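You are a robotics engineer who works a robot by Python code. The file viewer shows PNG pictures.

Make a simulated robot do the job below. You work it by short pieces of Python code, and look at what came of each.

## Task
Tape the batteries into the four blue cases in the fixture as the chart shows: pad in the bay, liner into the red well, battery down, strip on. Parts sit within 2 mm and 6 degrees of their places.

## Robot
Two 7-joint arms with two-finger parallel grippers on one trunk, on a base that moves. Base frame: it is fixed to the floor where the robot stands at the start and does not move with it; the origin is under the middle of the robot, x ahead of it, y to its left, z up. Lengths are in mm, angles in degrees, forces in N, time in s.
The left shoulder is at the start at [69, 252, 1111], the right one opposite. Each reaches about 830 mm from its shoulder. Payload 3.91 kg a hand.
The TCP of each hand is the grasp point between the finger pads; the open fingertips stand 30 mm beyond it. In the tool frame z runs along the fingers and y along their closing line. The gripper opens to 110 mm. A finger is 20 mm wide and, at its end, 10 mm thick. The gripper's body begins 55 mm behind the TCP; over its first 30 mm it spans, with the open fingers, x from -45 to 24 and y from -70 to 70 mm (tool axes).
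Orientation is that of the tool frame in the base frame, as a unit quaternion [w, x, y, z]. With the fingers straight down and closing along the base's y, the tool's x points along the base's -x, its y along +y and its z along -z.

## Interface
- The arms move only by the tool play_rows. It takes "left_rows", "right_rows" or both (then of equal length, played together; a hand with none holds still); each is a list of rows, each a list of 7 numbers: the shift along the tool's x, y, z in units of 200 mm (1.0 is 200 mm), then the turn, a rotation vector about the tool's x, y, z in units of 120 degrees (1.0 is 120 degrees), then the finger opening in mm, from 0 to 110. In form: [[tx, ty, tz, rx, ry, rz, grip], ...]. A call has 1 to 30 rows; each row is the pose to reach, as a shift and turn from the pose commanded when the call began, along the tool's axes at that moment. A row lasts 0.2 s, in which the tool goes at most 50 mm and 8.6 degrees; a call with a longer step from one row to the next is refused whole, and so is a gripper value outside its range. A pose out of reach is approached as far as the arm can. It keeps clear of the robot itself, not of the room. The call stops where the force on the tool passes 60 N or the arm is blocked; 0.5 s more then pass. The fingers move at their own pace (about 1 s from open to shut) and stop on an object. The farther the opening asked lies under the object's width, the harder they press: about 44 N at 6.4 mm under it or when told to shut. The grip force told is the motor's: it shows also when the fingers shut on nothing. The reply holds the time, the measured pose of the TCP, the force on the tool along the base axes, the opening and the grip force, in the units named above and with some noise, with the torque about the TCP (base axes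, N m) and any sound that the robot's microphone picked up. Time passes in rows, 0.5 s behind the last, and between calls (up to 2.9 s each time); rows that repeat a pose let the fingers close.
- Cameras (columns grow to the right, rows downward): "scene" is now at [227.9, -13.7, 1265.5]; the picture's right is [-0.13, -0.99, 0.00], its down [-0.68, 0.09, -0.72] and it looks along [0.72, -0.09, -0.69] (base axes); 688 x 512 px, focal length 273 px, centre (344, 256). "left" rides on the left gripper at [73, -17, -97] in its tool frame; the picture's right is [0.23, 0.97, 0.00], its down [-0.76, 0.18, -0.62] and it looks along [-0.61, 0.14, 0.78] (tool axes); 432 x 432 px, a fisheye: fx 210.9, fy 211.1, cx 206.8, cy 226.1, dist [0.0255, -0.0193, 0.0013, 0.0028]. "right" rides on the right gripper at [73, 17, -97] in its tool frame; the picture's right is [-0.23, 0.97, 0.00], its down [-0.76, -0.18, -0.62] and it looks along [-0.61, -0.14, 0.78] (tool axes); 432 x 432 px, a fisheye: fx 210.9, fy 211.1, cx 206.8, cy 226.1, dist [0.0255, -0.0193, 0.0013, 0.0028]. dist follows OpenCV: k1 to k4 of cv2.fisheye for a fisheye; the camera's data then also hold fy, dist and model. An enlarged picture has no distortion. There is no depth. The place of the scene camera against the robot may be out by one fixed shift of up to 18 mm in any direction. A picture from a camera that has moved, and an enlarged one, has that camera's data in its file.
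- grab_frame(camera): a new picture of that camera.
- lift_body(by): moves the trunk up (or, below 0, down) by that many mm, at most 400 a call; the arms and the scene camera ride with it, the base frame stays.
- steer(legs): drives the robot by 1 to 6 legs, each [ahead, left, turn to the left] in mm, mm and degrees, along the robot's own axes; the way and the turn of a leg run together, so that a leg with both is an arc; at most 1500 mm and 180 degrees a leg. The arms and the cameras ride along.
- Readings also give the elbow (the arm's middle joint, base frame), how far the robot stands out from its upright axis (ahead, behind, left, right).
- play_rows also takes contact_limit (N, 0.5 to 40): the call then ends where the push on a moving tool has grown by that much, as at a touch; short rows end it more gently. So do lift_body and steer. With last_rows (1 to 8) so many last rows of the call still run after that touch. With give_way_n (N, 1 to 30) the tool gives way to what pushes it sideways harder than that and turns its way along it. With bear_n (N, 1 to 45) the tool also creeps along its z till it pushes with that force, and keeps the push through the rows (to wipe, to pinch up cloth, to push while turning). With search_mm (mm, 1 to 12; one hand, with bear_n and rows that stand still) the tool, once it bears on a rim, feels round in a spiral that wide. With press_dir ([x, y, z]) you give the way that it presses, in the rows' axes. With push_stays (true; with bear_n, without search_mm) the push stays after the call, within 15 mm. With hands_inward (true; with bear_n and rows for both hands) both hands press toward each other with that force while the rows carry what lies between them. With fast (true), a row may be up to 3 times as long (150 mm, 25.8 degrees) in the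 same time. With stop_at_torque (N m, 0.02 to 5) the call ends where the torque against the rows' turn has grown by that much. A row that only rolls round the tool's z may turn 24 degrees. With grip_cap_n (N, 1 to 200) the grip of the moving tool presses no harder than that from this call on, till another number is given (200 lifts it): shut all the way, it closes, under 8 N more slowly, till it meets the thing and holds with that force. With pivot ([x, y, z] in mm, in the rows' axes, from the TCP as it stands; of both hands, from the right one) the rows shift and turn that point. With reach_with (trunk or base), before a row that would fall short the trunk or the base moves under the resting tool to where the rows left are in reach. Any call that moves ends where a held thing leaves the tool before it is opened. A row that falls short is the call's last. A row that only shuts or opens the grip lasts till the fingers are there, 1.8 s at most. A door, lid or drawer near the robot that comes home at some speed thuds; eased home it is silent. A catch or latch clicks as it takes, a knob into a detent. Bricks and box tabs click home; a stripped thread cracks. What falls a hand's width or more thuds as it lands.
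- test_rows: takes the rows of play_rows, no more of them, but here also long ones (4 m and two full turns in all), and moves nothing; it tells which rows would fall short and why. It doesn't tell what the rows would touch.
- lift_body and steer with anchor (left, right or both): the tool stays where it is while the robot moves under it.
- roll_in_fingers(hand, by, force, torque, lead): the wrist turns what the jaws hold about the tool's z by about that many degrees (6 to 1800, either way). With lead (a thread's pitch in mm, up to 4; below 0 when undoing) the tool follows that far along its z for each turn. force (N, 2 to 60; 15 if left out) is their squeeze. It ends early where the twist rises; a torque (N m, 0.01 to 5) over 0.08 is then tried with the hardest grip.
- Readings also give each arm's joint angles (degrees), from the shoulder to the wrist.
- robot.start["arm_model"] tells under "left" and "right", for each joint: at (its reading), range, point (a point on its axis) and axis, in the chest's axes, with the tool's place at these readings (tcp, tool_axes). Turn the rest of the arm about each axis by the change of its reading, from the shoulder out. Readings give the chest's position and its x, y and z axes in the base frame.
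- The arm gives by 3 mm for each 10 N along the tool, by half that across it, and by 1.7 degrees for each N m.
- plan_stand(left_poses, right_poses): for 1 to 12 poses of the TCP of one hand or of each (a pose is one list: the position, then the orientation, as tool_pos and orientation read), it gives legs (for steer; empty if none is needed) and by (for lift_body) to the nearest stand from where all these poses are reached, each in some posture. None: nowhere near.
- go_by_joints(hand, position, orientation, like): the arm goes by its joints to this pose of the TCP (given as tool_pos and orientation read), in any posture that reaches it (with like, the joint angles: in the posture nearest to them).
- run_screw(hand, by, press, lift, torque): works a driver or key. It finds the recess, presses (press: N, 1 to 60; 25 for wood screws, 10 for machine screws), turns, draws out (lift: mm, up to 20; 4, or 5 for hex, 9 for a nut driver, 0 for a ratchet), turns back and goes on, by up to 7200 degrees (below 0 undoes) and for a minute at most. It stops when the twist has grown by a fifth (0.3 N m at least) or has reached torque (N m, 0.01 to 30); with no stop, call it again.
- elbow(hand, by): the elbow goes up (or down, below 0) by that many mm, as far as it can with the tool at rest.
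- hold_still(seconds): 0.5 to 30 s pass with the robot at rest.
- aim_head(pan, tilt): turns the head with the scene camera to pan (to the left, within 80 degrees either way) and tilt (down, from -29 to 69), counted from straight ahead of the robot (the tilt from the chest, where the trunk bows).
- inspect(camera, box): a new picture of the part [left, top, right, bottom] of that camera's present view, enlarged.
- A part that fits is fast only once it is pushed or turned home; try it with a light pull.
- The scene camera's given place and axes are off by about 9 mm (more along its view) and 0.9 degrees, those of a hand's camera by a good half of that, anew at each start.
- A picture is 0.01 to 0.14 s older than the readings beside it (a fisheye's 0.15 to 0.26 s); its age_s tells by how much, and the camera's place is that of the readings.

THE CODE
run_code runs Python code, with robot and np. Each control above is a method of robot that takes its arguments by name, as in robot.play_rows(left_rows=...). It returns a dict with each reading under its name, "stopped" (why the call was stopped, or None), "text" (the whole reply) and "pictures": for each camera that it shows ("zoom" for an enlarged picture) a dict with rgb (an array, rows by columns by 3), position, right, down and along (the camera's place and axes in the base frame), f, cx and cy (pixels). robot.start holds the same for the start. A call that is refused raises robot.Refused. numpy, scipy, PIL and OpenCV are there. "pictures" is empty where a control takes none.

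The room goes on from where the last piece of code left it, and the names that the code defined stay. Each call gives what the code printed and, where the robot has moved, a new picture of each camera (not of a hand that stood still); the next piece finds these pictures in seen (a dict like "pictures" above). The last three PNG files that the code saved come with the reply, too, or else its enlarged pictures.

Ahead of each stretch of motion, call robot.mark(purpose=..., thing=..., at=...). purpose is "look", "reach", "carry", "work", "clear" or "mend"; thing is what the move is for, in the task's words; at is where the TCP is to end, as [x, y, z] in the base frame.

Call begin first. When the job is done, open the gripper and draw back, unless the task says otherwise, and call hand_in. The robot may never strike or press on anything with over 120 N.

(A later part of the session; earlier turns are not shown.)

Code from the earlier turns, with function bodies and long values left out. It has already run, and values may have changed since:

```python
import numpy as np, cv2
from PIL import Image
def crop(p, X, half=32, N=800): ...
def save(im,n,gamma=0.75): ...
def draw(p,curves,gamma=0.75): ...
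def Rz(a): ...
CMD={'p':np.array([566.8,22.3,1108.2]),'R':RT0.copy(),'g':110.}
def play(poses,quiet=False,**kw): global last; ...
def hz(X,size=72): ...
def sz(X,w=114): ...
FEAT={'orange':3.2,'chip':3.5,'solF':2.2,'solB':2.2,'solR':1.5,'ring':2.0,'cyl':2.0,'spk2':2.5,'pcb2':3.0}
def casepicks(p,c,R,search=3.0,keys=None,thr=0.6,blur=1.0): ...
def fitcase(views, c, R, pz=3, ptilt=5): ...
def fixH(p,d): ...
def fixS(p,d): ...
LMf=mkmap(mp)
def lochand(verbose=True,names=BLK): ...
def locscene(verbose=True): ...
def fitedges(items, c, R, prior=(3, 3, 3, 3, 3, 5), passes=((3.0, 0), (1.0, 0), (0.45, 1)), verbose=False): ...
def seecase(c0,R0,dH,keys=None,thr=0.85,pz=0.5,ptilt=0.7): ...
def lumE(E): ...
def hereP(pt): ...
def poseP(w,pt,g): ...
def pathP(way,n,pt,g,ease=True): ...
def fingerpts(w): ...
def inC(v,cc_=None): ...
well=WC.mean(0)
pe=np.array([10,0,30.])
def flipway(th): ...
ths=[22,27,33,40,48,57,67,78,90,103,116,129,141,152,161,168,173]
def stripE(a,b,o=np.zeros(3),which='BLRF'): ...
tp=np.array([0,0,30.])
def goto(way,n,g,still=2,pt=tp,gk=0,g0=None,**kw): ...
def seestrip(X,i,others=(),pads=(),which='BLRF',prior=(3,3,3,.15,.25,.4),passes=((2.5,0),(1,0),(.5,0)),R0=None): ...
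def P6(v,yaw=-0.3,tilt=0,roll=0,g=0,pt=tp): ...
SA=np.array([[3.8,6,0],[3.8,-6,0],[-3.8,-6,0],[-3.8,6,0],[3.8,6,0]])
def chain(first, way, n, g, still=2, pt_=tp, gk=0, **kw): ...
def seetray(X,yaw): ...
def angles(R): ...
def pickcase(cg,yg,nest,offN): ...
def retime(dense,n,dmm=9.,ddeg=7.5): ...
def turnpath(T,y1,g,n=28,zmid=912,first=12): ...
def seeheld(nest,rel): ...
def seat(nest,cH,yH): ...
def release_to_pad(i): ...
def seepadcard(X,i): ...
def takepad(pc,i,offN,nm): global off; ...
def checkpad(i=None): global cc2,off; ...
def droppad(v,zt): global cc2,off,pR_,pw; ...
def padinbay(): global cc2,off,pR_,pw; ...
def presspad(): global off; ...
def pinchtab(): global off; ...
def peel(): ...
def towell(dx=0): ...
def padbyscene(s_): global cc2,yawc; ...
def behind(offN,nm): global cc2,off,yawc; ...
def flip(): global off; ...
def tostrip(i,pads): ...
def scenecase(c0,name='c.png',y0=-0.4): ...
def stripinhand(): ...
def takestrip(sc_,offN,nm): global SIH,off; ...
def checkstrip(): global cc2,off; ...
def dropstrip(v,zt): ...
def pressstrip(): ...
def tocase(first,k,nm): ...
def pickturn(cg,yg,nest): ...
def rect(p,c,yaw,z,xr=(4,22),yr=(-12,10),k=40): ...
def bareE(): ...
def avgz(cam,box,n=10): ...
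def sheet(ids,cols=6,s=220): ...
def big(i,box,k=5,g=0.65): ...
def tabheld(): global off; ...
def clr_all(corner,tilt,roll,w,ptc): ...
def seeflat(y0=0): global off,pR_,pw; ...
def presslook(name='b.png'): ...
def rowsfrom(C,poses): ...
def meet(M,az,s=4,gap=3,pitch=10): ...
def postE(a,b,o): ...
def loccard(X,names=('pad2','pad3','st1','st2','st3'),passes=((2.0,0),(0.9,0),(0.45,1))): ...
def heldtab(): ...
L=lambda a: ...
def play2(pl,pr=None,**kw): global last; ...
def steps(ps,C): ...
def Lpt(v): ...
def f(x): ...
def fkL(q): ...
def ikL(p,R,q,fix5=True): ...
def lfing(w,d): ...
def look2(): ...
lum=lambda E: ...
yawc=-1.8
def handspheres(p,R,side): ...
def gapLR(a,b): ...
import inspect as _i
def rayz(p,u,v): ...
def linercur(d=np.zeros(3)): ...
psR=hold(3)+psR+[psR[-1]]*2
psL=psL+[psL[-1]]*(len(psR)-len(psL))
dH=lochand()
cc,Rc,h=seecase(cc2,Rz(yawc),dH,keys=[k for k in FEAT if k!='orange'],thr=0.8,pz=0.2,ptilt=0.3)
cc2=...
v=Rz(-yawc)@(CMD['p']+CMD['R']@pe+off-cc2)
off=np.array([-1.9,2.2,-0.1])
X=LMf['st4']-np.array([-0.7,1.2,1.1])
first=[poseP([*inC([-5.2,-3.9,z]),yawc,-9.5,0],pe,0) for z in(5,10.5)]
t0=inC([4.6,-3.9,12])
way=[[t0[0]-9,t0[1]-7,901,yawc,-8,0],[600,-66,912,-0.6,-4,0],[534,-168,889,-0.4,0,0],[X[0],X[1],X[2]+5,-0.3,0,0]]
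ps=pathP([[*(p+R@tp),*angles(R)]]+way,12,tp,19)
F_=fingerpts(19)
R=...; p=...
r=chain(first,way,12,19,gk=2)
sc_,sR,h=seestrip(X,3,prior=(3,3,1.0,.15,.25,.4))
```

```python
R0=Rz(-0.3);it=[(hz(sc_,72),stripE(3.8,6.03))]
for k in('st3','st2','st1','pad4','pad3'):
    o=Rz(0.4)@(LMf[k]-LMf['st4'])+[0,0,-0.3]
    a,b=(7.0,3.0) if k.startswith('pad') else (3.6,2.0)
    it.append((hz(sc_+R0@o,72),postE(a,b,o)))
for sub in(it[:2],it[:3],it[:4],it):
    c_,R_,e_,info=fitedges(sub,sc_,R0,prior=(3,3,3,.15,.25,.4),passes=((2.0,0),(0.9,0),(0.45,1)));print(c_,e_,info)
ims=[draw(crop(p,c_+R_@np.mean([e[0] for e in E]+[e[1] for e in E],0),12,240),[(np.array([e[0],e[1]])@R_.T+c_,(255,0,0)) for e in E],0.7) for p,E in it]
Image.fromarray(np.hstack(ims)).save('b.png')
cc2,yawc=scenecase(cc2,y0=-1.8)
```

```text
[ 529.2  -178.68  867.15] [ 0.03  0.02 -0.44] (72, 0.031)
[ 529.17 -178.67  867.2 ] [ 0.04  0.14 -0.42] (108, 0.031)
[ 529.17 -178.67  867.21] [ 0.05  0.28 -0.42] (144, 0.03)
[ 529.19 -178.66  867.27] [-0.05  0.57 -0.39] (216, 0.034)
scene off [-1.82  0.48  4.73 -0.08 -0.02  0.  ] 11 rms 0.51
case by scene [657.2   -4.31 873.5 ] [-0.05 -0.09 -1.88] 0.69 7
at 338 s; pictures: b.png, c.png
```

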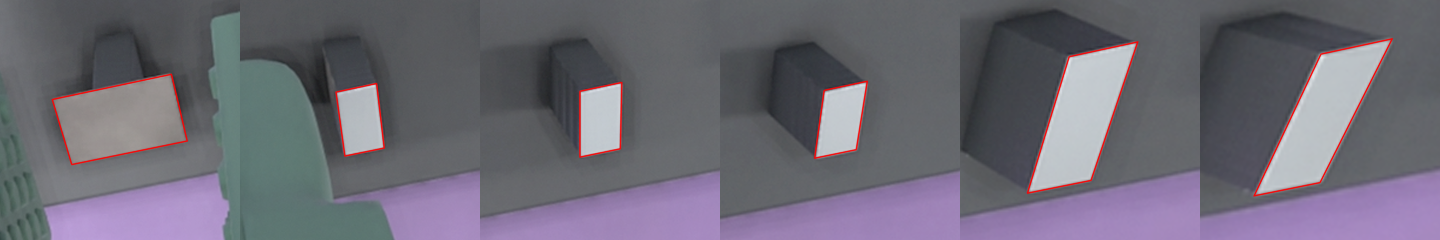

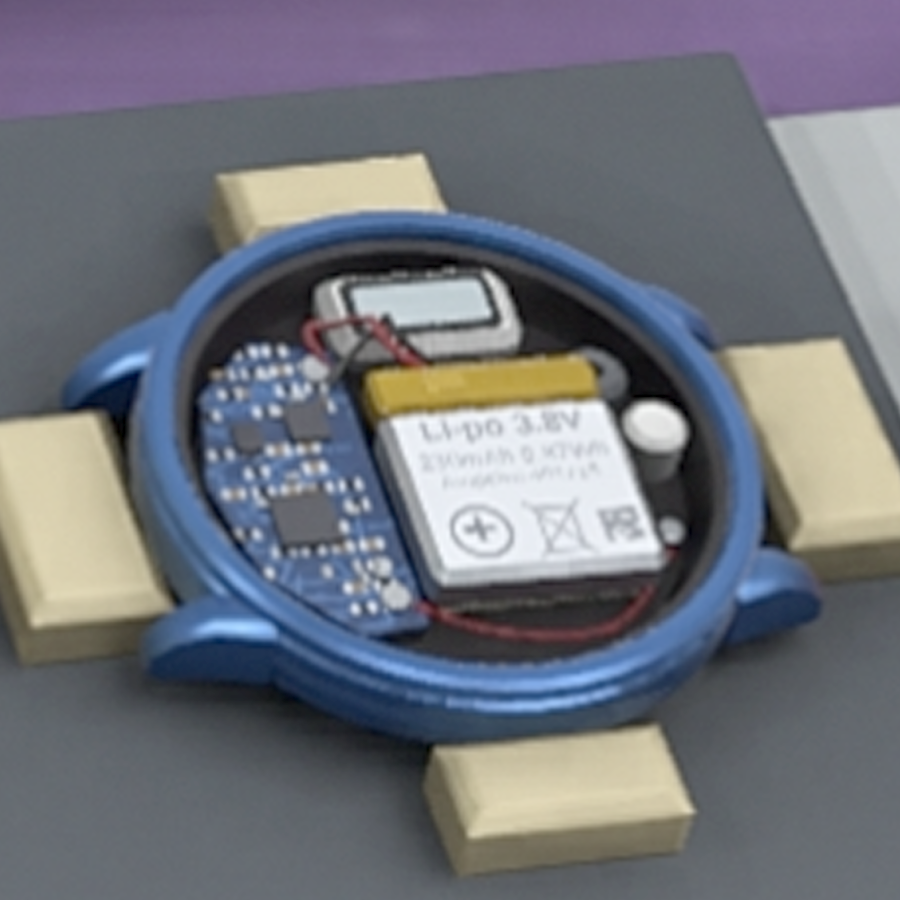

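```python
sc_=np.array([529.25,-178.68,866.95]);G=sc_+[0.2,0,-0.9]
r=play([P6(G+[0,0,dz],g=19) for dz in(3.2,1,0)]+[P6(G,g=0)]*2,grip_cap_n=10)
if not 10.5<r['right_gripper_width']<12.6: raise RuntimeError('width')
SIH=stripinhand();print(SIH);off=np.array([-1.6,1.5,0.4]);T=inC([13.5-SIH[0],-0.65,14])
robot.mark(purpose='carry',thing='grey strip onto the speaker of the fourth case',at=list(map(float,T+[0,0,25.6])))
Lq=lambda a:(G+(T-G)*a)[:2]
chain([P6(G+[0,0,dz]) for dz in(1.5,5)],[[*Lq(.06),889,-0.3,0,0],[598,-78,913,(yawc-.3)/2,0,0],[T[0]-9,T[1]-8,900,yawc,0,0],[*T,yawc,0,0]],12,0)
v,zt=checkstrip()
```

```text
t 339.9 stop None cmd [ 529.45 -178.68  896.05] read [529.6, -178.9, 895.9] dR [-0.11  0.   -0.04] F [0.6, -0.6, -0.2] T [0.02, 0.0, 0.03] w 11.8 gf 6.1 q [136.7, 77.7, -116.3, 131.6, -92.8, 81.2, -126.4] [('left_mean force', [0.4, -0.21, 0.42]), ('right_mean force', [0.38, 0.27, -0.05])]
strip edges [np.float64(3.542008065617622), np.float64(-4.138342518595111)]
[-0.5  0.   1. ]
t 343.2 stop None cmd [672.77  -6.92 917.1 ] read [673.3, -5.5, 917.0] dR [ 0.23 -0.   -0.07] F [-0.1, 0.0, 0.2] T [0.02, 0.02, 0.01] w 11.8 gf 6.9 q [133.2, 36.1, -111.1, 101.5, -80.5, 75.6, -116.2] [('left_mean force', [-0.26, 0.25, -0.25]), ('right_mean force', [0.02, -0.21, -0.12])]
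hand off [-1.4   2.05  0.15  0.35  0.02  0.04] ['n2R', 'n3R', 'n3F', 'n4L', 'n4R', 'n4F'] rms 0.23
case [657.27  -4.47 873.48] [ 0.03  0.05 -1.93] 0.97 {'chip': 0.92, 'solF': 0.95, 'solR': 0.9, 'cyl': 0.97}
strip in case [13.61  0.05 14.75] tips z 13.751612481861457
at 343 s; pictures: scene, right, c.png, b.png
```

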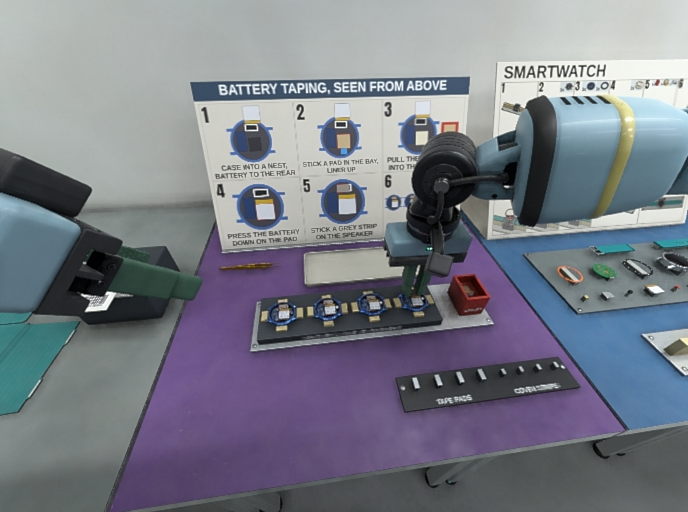

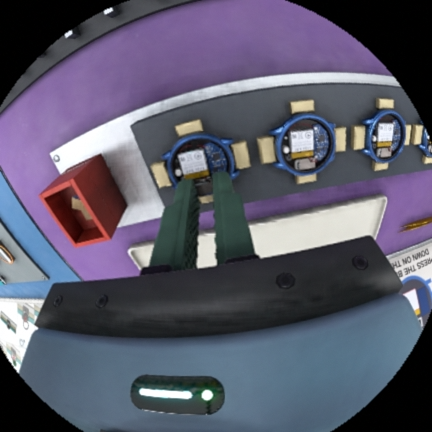

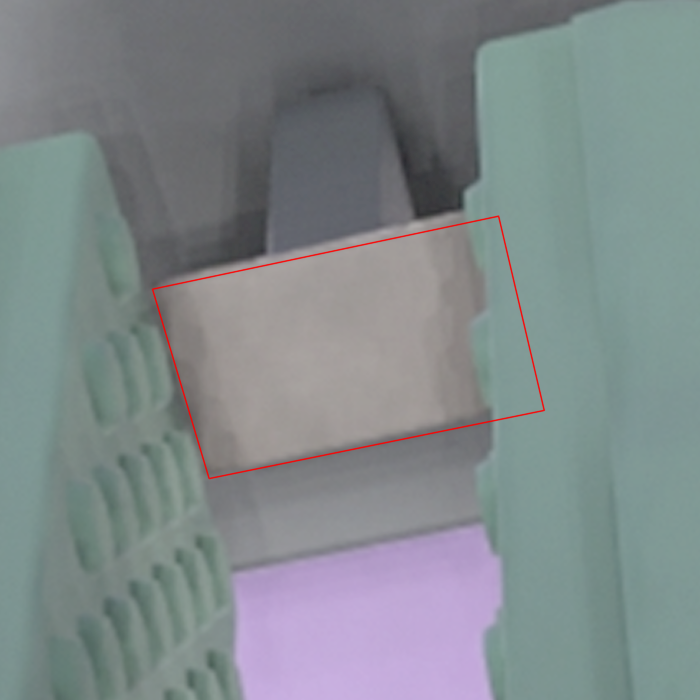

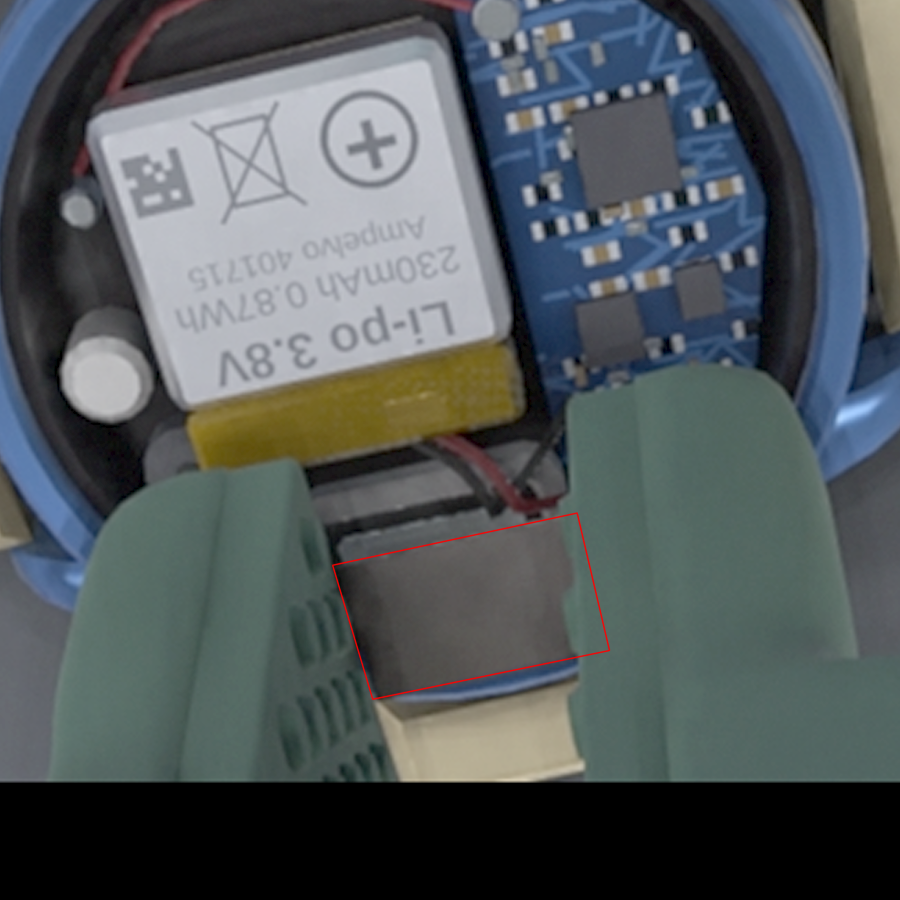

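```python
res=dropstrip(v,zt);print(res)
```

```text
t 344.3 stop None cmd [672.76  -7.48 913.15] read [672.6, -7.0, 913.0] dR [ 0.23 -0.   -0.07] F [0.2, 0.3, 0.4] T [0.01, -0.01, 0.02] w 11.8 gf 6.7 q [132.8, 36.2, -111.2, 101.5, -80.9, 75.3, -116.1] [('left_mean force', [0.16, 0.19, -0.06]), ('right_mean force', [-0.27, -0.09, 0.03])]
hand off [-1.64  1.98  0.23  0.43 -0.03  0.1 ] ['n2R', 'n3R', 'n3F', 'n4L', 'n4R', 'n4F'] rms 0.22
case [657.26  -4.51 873.46] [ 0.04  0.05 -1.87] 1.09 {'chip': 0.93, 'solF': 0.94, 'solR': 0.9, 'cyl': 0.96}
strip in case [13.39 -0.55 10.88] tips z 9.877462522848077
t 345.3 stop None cmd [672.76  -7.48 913.15] read [672.6, -7.0, 913.0] dR [ 0.23 -0.   -0.07] F [0.8, 0.5, -0.5] T [-0.03, 0.02, -0.01] w 15.4 gf 0.0 q [132.8, 36.2, -111.2, 101.5, -80.9, 75.3, -116.1] [('left_mean force', [0.21, -0.09, 0.06]), ('right_mean force', [-0.07, -0.19, -0.02])]
None
at 345 s; pictures: scene, right, b.png, a.png
```

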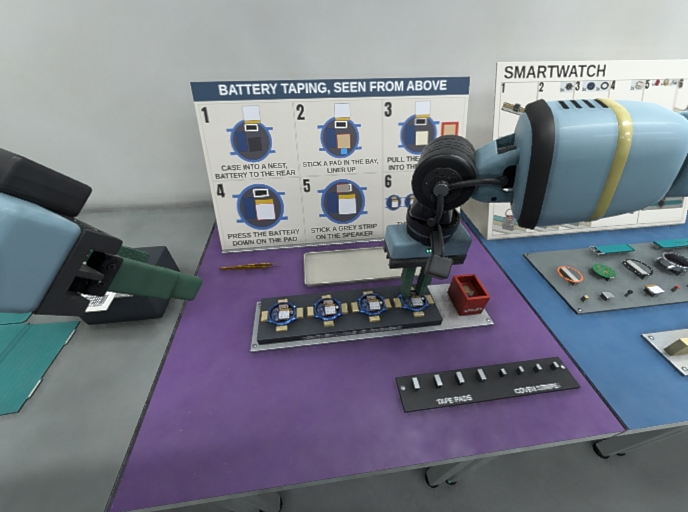

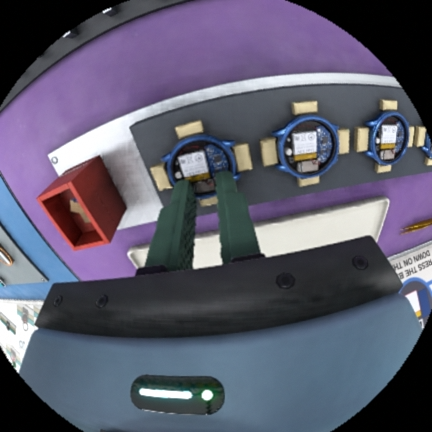

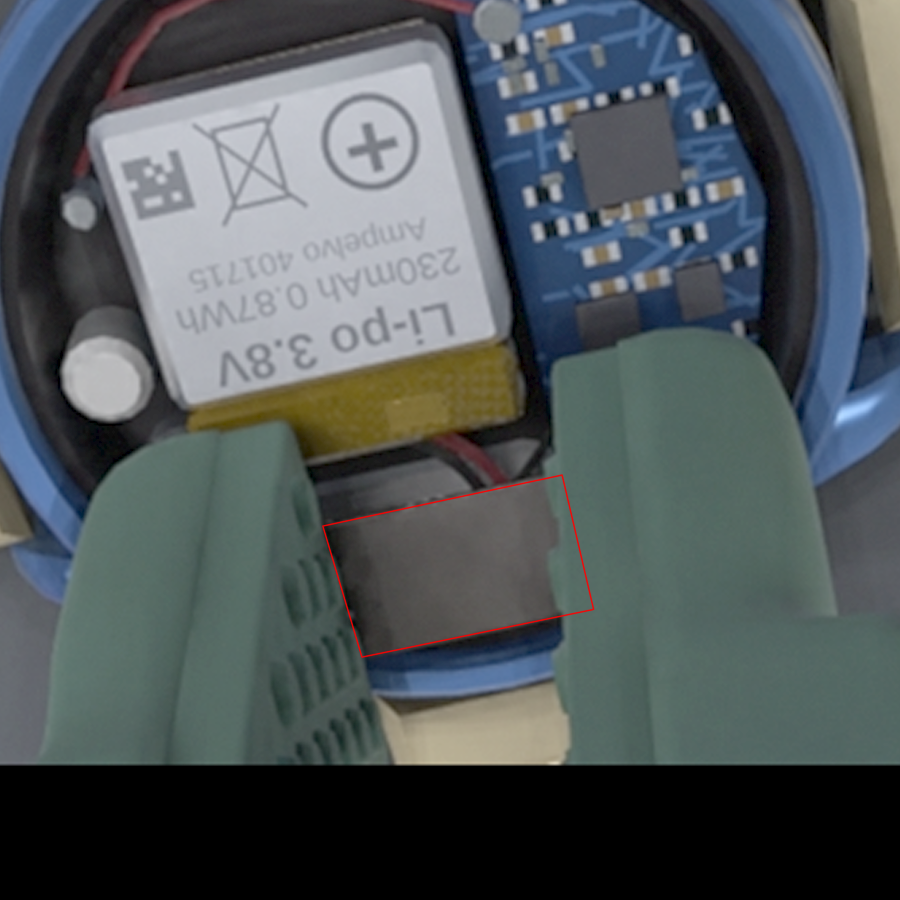

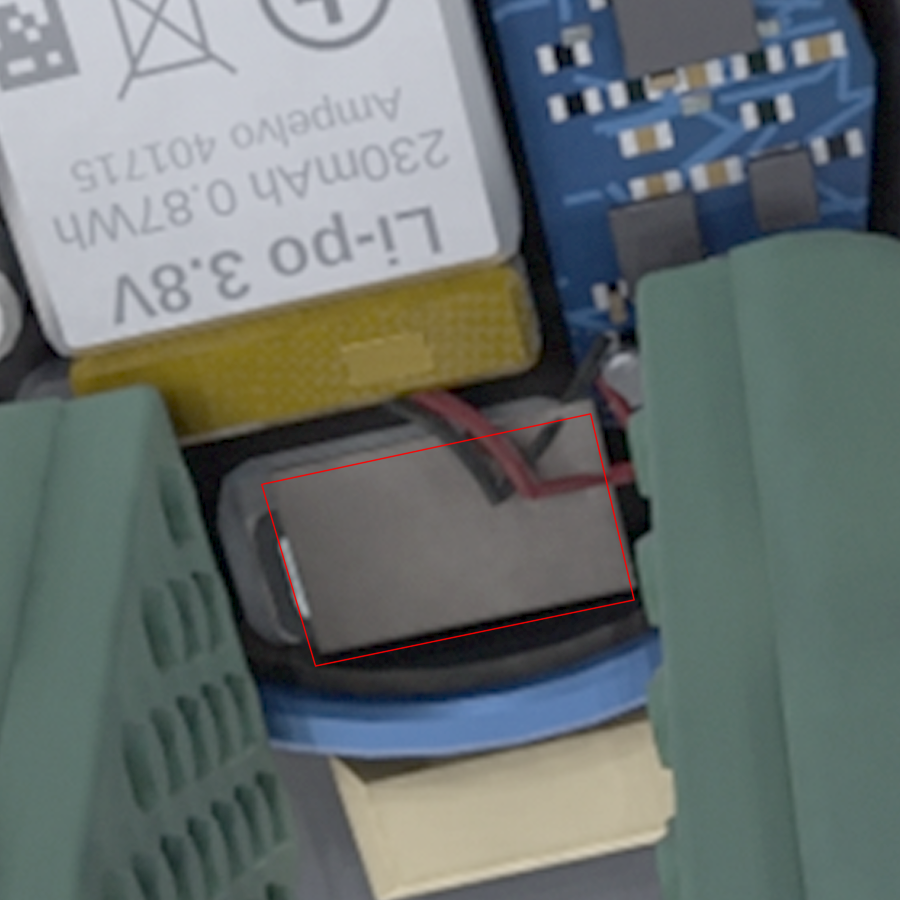

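```python
first,r=pressstrip()
```

```text
t 348.8 stop None cmd [669.28   0.81 908.68] read [669.6, 0.1, 914.9] dR [-0.11 -0.41 -0.11] F [-1.3, -1.2, 12.1] T [-0.13, 0.01, -0.02] w 15.3 gf 0.1 q [131.6, 46.8, -111.9, 119.7, -109.0, 57.8, -96.0] [('left_mean force', [-0.05, 0.02, 0.07]), ('right_mean force', [-0.59, -1.14, 11.08])]
hand off [-1.61  1.05  5.8   0.1  -0.06 -0.03] ['n3R', 'n3F', 'n4L', 'n4F'] rms 0.41
corner in case frame [12.17 -3.73  6.18]
at 349 s; pictures: scene, right, b.png
```

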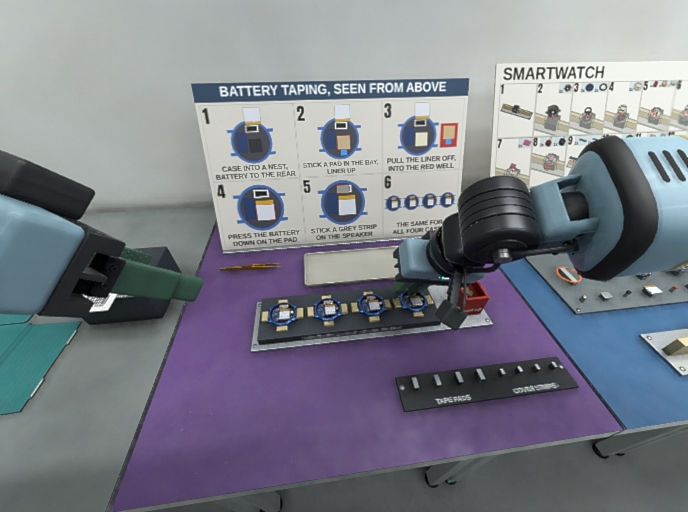

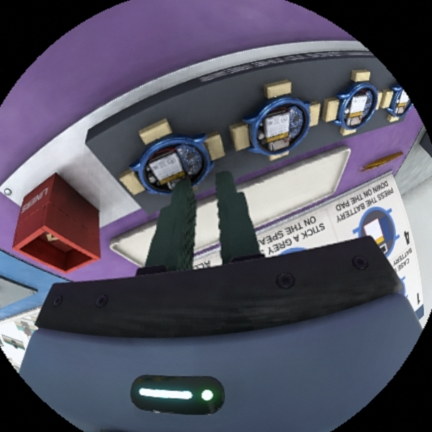

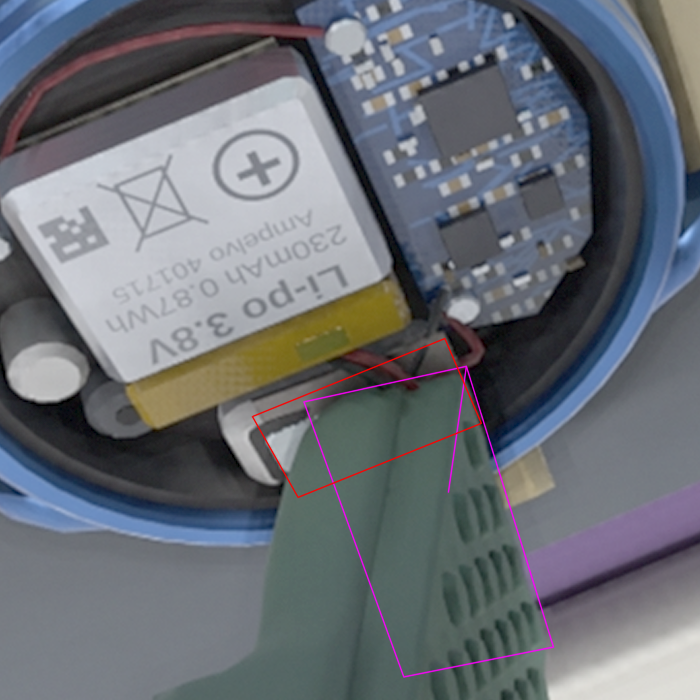

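```python
pt=np.array([10,-18,30.])
ps=[poseP([*inC([12.1,-2.8,z]),yawc,-22,13],pt,16) for z in(4,7,11)]+[poseP([*inC([13,-2.8,17]),yawc,-18,10],pt,16),poseP([*inC([15,-2.8,24]),yawc,-13,7],pt,16),poseP([*inC([16,-2.8,28]),yawc,-10,5],pt,16)]
ps+=[ps[-1]]*2
robot.mark(purpose='clear',thing='grey strip on the fourth case',at=list(map(float,ps[-1][0])))
r=play(ps)
dH=lochand();h=fixH(hz(cc2+[8,0,8],72),dH)
Image.fromarray(draw(crop(h,cc2+[8,0,8],18,900),[((SA+[13.4,-0.5,8.3])@Rz(yawc).T+cc2,(255,0,0))],0.6)).save('a.png')
dS=locscene();s_=fixS(sz(cc2),dS)
Image.fromarray(draw(crop(s_,cc2+[8,0,8],18,900),[((SA+[13.4,-0.5,8.3])@Rz(yawc).T+cc2,(255,0,0))],0.6)).save('b.png')
Image.fromarray(rect(h,cc2,yawc,8.3)).save('c.png')
```

```text
t 350.5 stop None cmd [679.94   5.23 934.  ] read [681.1, 4.4, 934.8] dR [ 0.   -0.14 -0.1 ] F [-0.2, 0.0, 0.3] T [-0.01, -0.01, -0.01] w 15.4 gf 0.2 q [135.6, 39.0, -110.9, 107.9, -88.2, 68.2, -110.0] [('left_mean force', [0.2, 0.29, -0.27]), ('right_mean force', [-0.18, -0.21, 0.18])]
hand off [-0.98  0.68  0.06  0.41 -0.03  0.22] ['n2R', 'n3R', 'n3F', 'n4L', 'n4R', 'n4F'] rms 0.28
scene off [-1.45  0.32  4.16 -0.08  0.01  0.01] 10 rms 0.47
at 351 s; pictures: scene, right, a.png, b.png, c.png
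```

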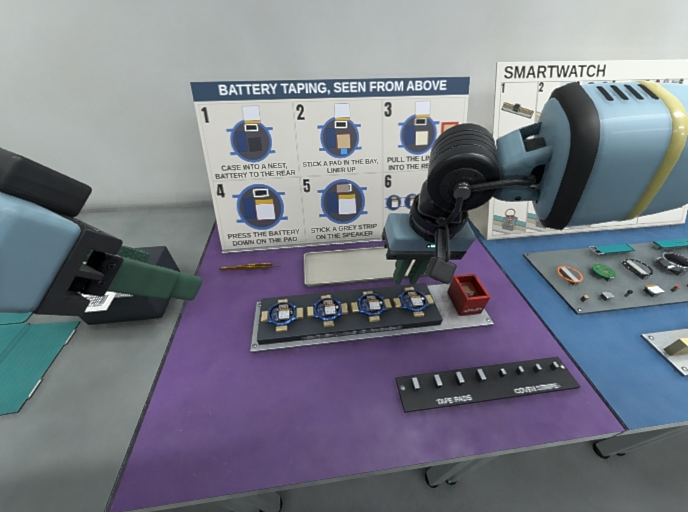

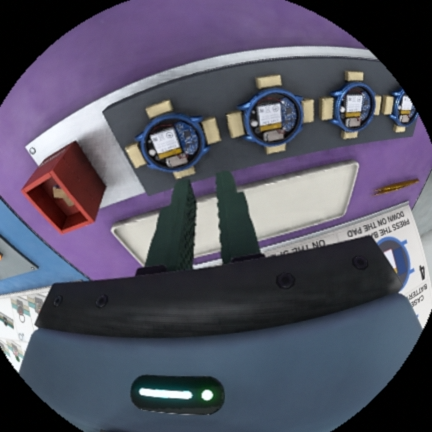

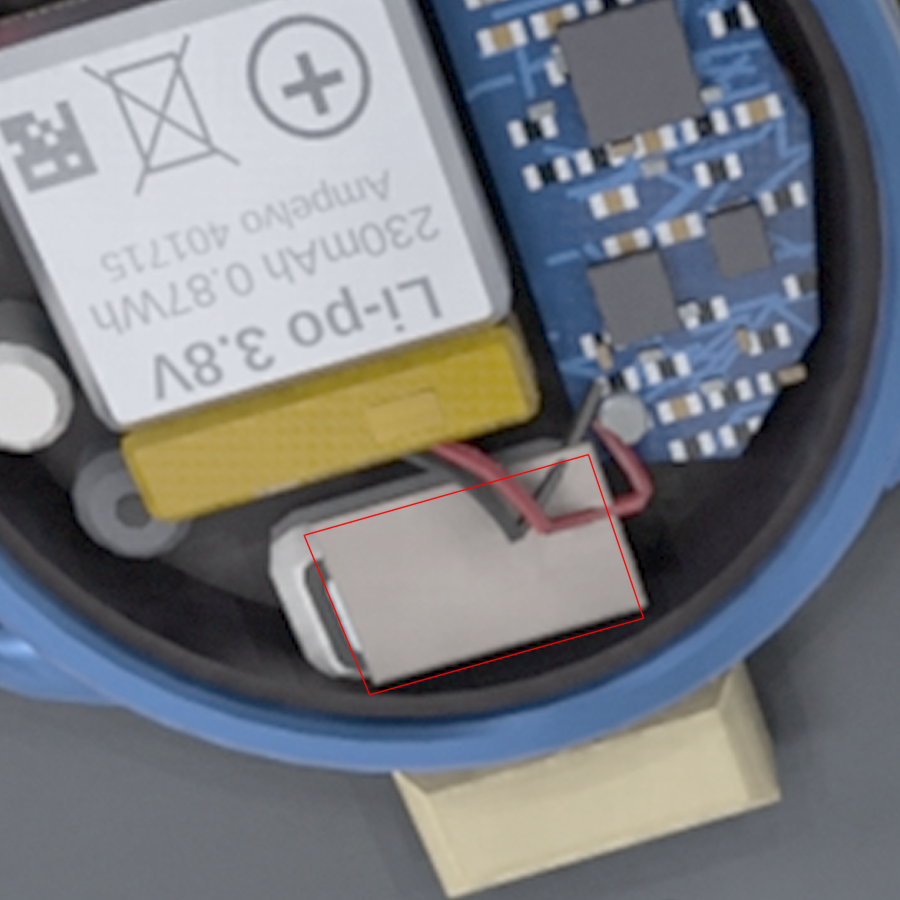

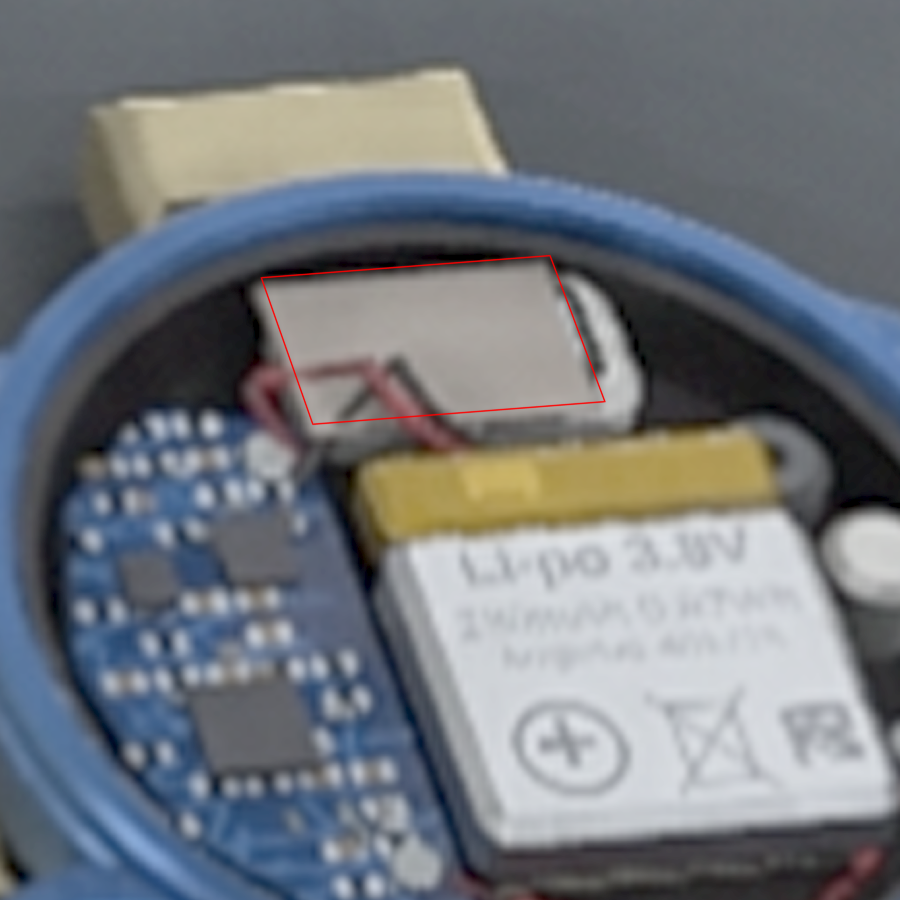

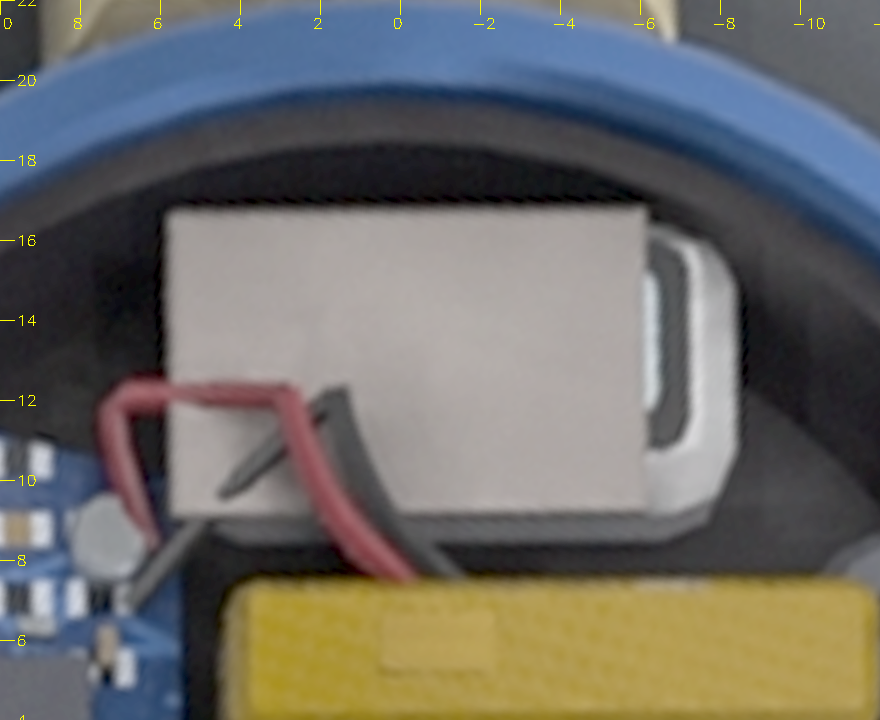

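```python
h0=hereP(tp);Tf=[600,-200,1030]
robot.mark(purpose='clear',thing='finished cases',at=[600.,-200.,1060.])
r=goto([[h0[0]-12,h0[1]-30,965,-1,-6,2],[*Tf,-0.5,0,0]],11,60,still=1)
dS=locscene();ims=[];rs=[]
for i in range(4):
    c0=np.array([*(LMf[f'n{i+1}C'][:2]+[-0.6,0.5]),873.5]);s_=fixS(sz(c0),dS)
    ps_=casepicks(s_,c0,Rz(-0.8),3,blur=2,thr=.75,keys=[k for k in FEAT if k not in('orange','spk1','spk2')]);cc,Rc,e,sd=fitcase([(s_,ps_,0.2)],c0,Rz(-0.8),pz=0.1,ptilt=.3)
    sq=fitedges([(s_,lumE(stripE(3.8,6.03,which='BL')))],cc+Rz(e[2])@[13.3,-0.4,8.3],Rz(e[2]),prior=(2,2,.01,.01,.01,4),passes=((1.2,0),(.7,0),(.45,1)))
    print(i+1,'case',cc,e,round(sd,2),list(ps_),'strip',Rz(-e[2])@(sq[0]-cc),round(sq[2][2]-e[2],1))
    ims.append((255*(crop(s_,cc+[0,0,8],26,560)['rgb']/255.)**0.7).astype('u1'));rs.append(rect(s_,cc,e[2],8.5,(-22,22),(-22,22),13))
Image.fromarray(np.vstack([np.hstack(ims[:2]),np.hstack(ims[2:])])).save('a.png')
Image.fromarray(np.vstack([np.hstack(rs[:2]),np.hstack(rs[2:])])).save('b.png')
w1=crop(sz(well),well,40,600)['rgb'];w2=crop(hz(well,72),well+[0,0,-8],40,600)['rgb'];save(np.hstack([w1,w2]),'c.png',0.6)
```

```text
t 353.3 stop None cmd [ 600. -200. 1060.] read [600.3, -198.9, 1059.1] dR [ 0.11 -0.23 -0.19] F [-0.4, -0.2, -0.3] T [-0.03, -0.03, 0.0] w 60.3 gf 0.1 q [152.5, 68.4, -107.6, 111.3, -73.6, 98.6, -137.2] []
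scene off [-1.96  0.59  5.66 -0.09 -0.    0.03] 11 rms 0.51
1 case [658.7  215.34 873.5 ] [ 0.04 -0.1  -0.85] 0.69 ['chip', 'solF', 'solB', 'solR', 'ring', 'cyl', 'pcb2'] strip [12.86 -0.74  8.3 ] -0.2
2 case [658.14 141.6  873.5 ] [-0.   -0.05 -1.39] 0.62 ['chip', 'solF', 'solR', 'ring', 'cyl', 'pcb2'] strip [12.91 -0.14  8.3 ] 1.2
3 case [658.12  67.94 873.5 ] [-0.01 -0.08 -1.71] 0.72 ['chip', 'solF', 'solB', 'solR', 'ring', 'cyl', 'pcb2'] strip [13.01 -0.2   8.3 ] 0.1
4 case [657.24  -4.35 873.5 ] [-0.04 -0.08 -1.74] 0.72 ['chip', 'solF', 'solB', 'ring', 'cyl', 'pcb2'] strip [13.01 -0.3   8.3 ] 0.4
at 353 s; pictures: scene, right, a.png, b.png, c.png
```

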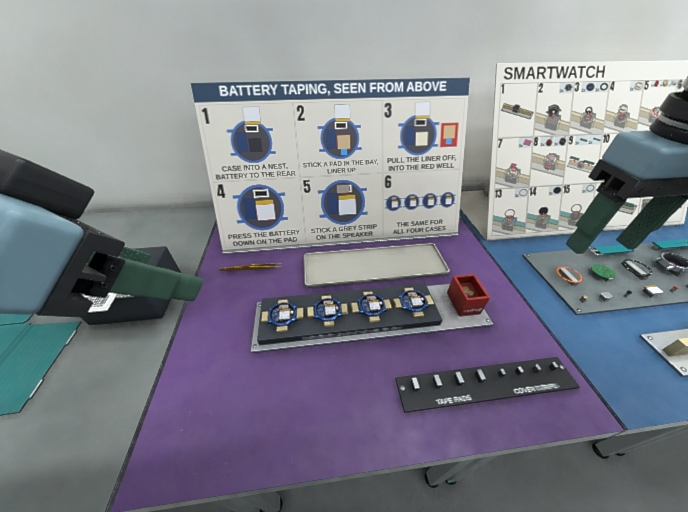

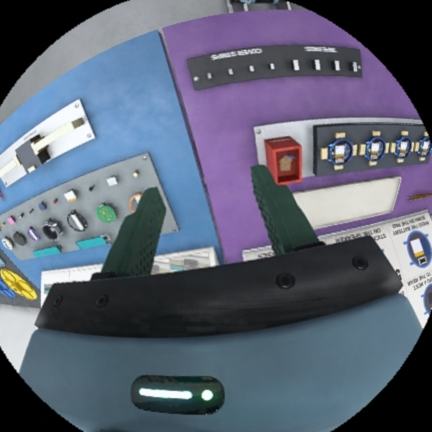

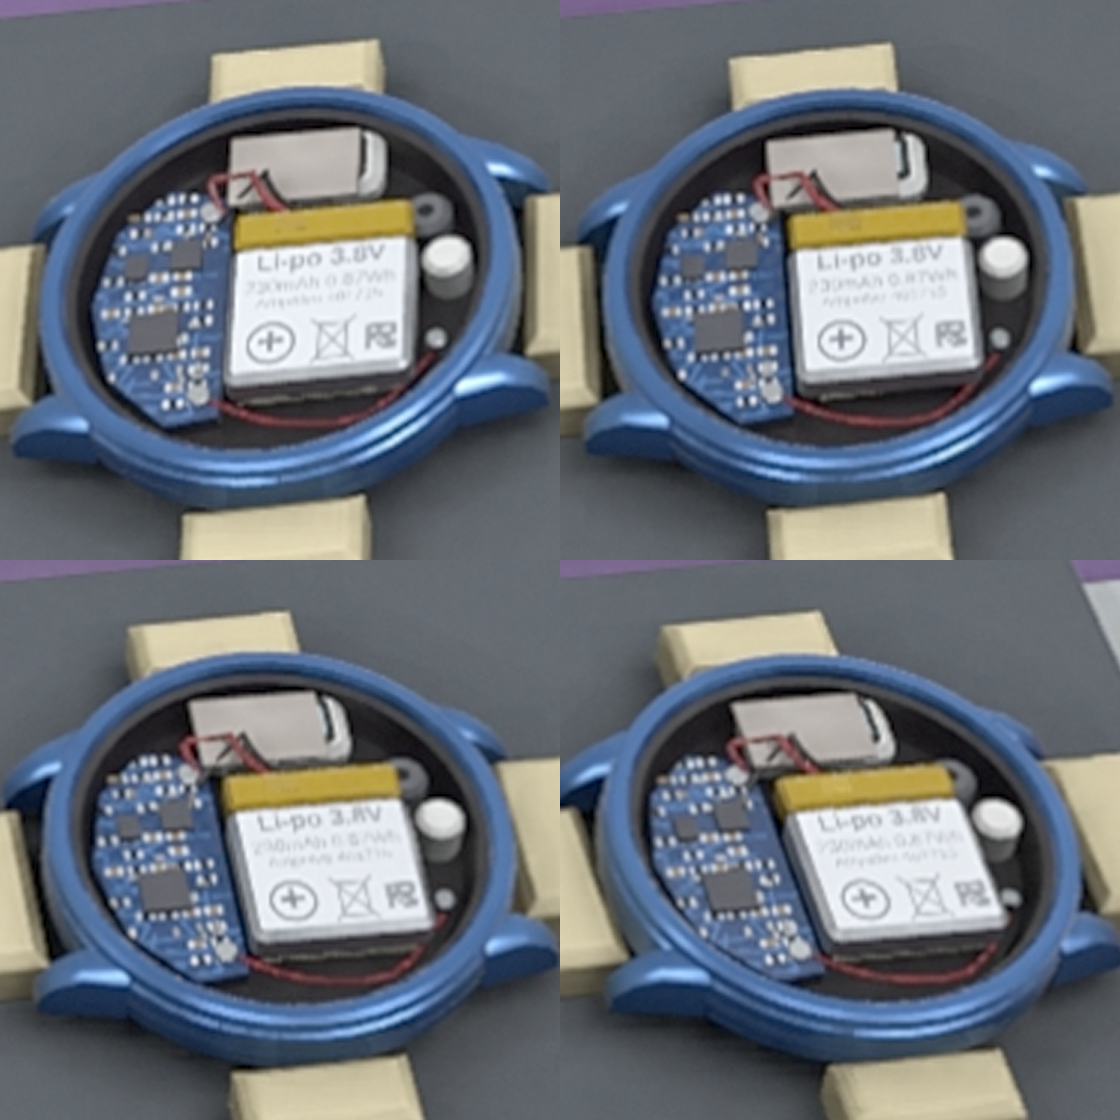

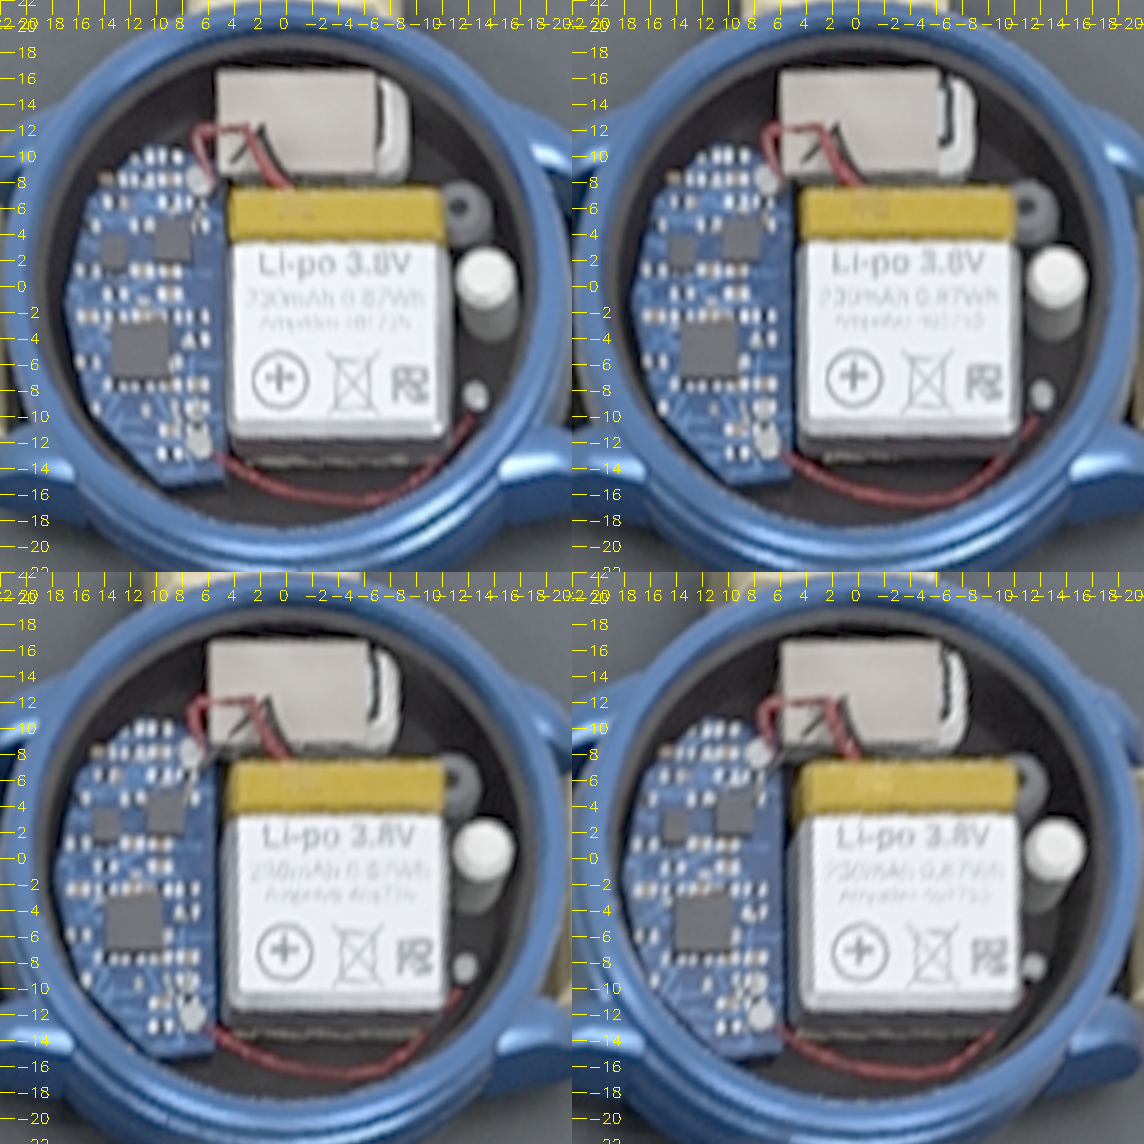

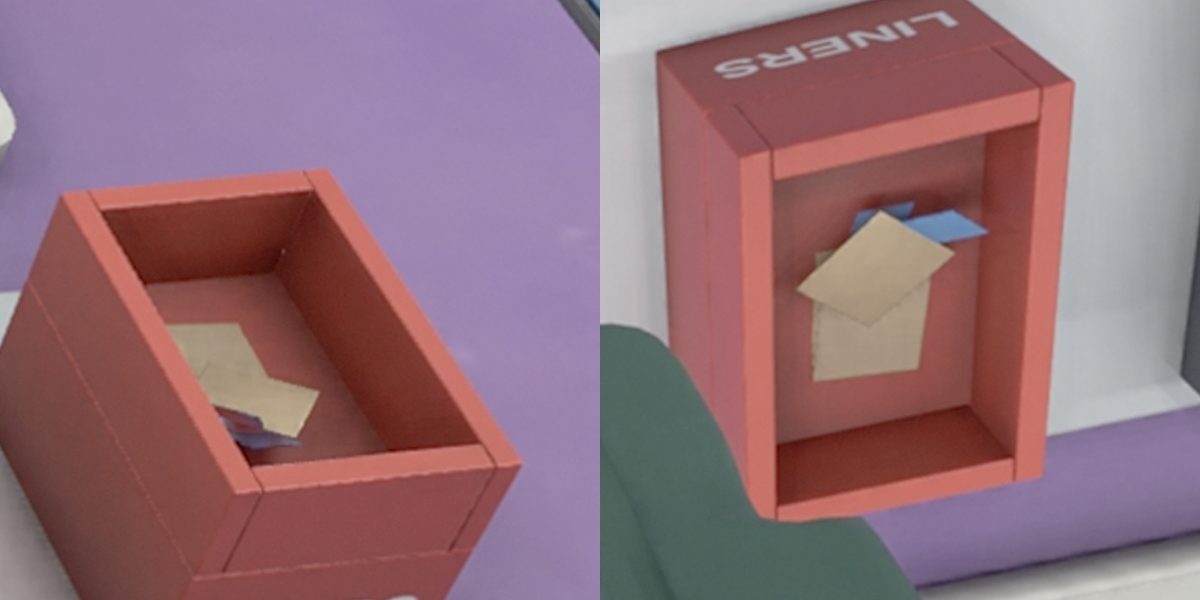

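Request:
hand_in()

```text
Handed in.
```

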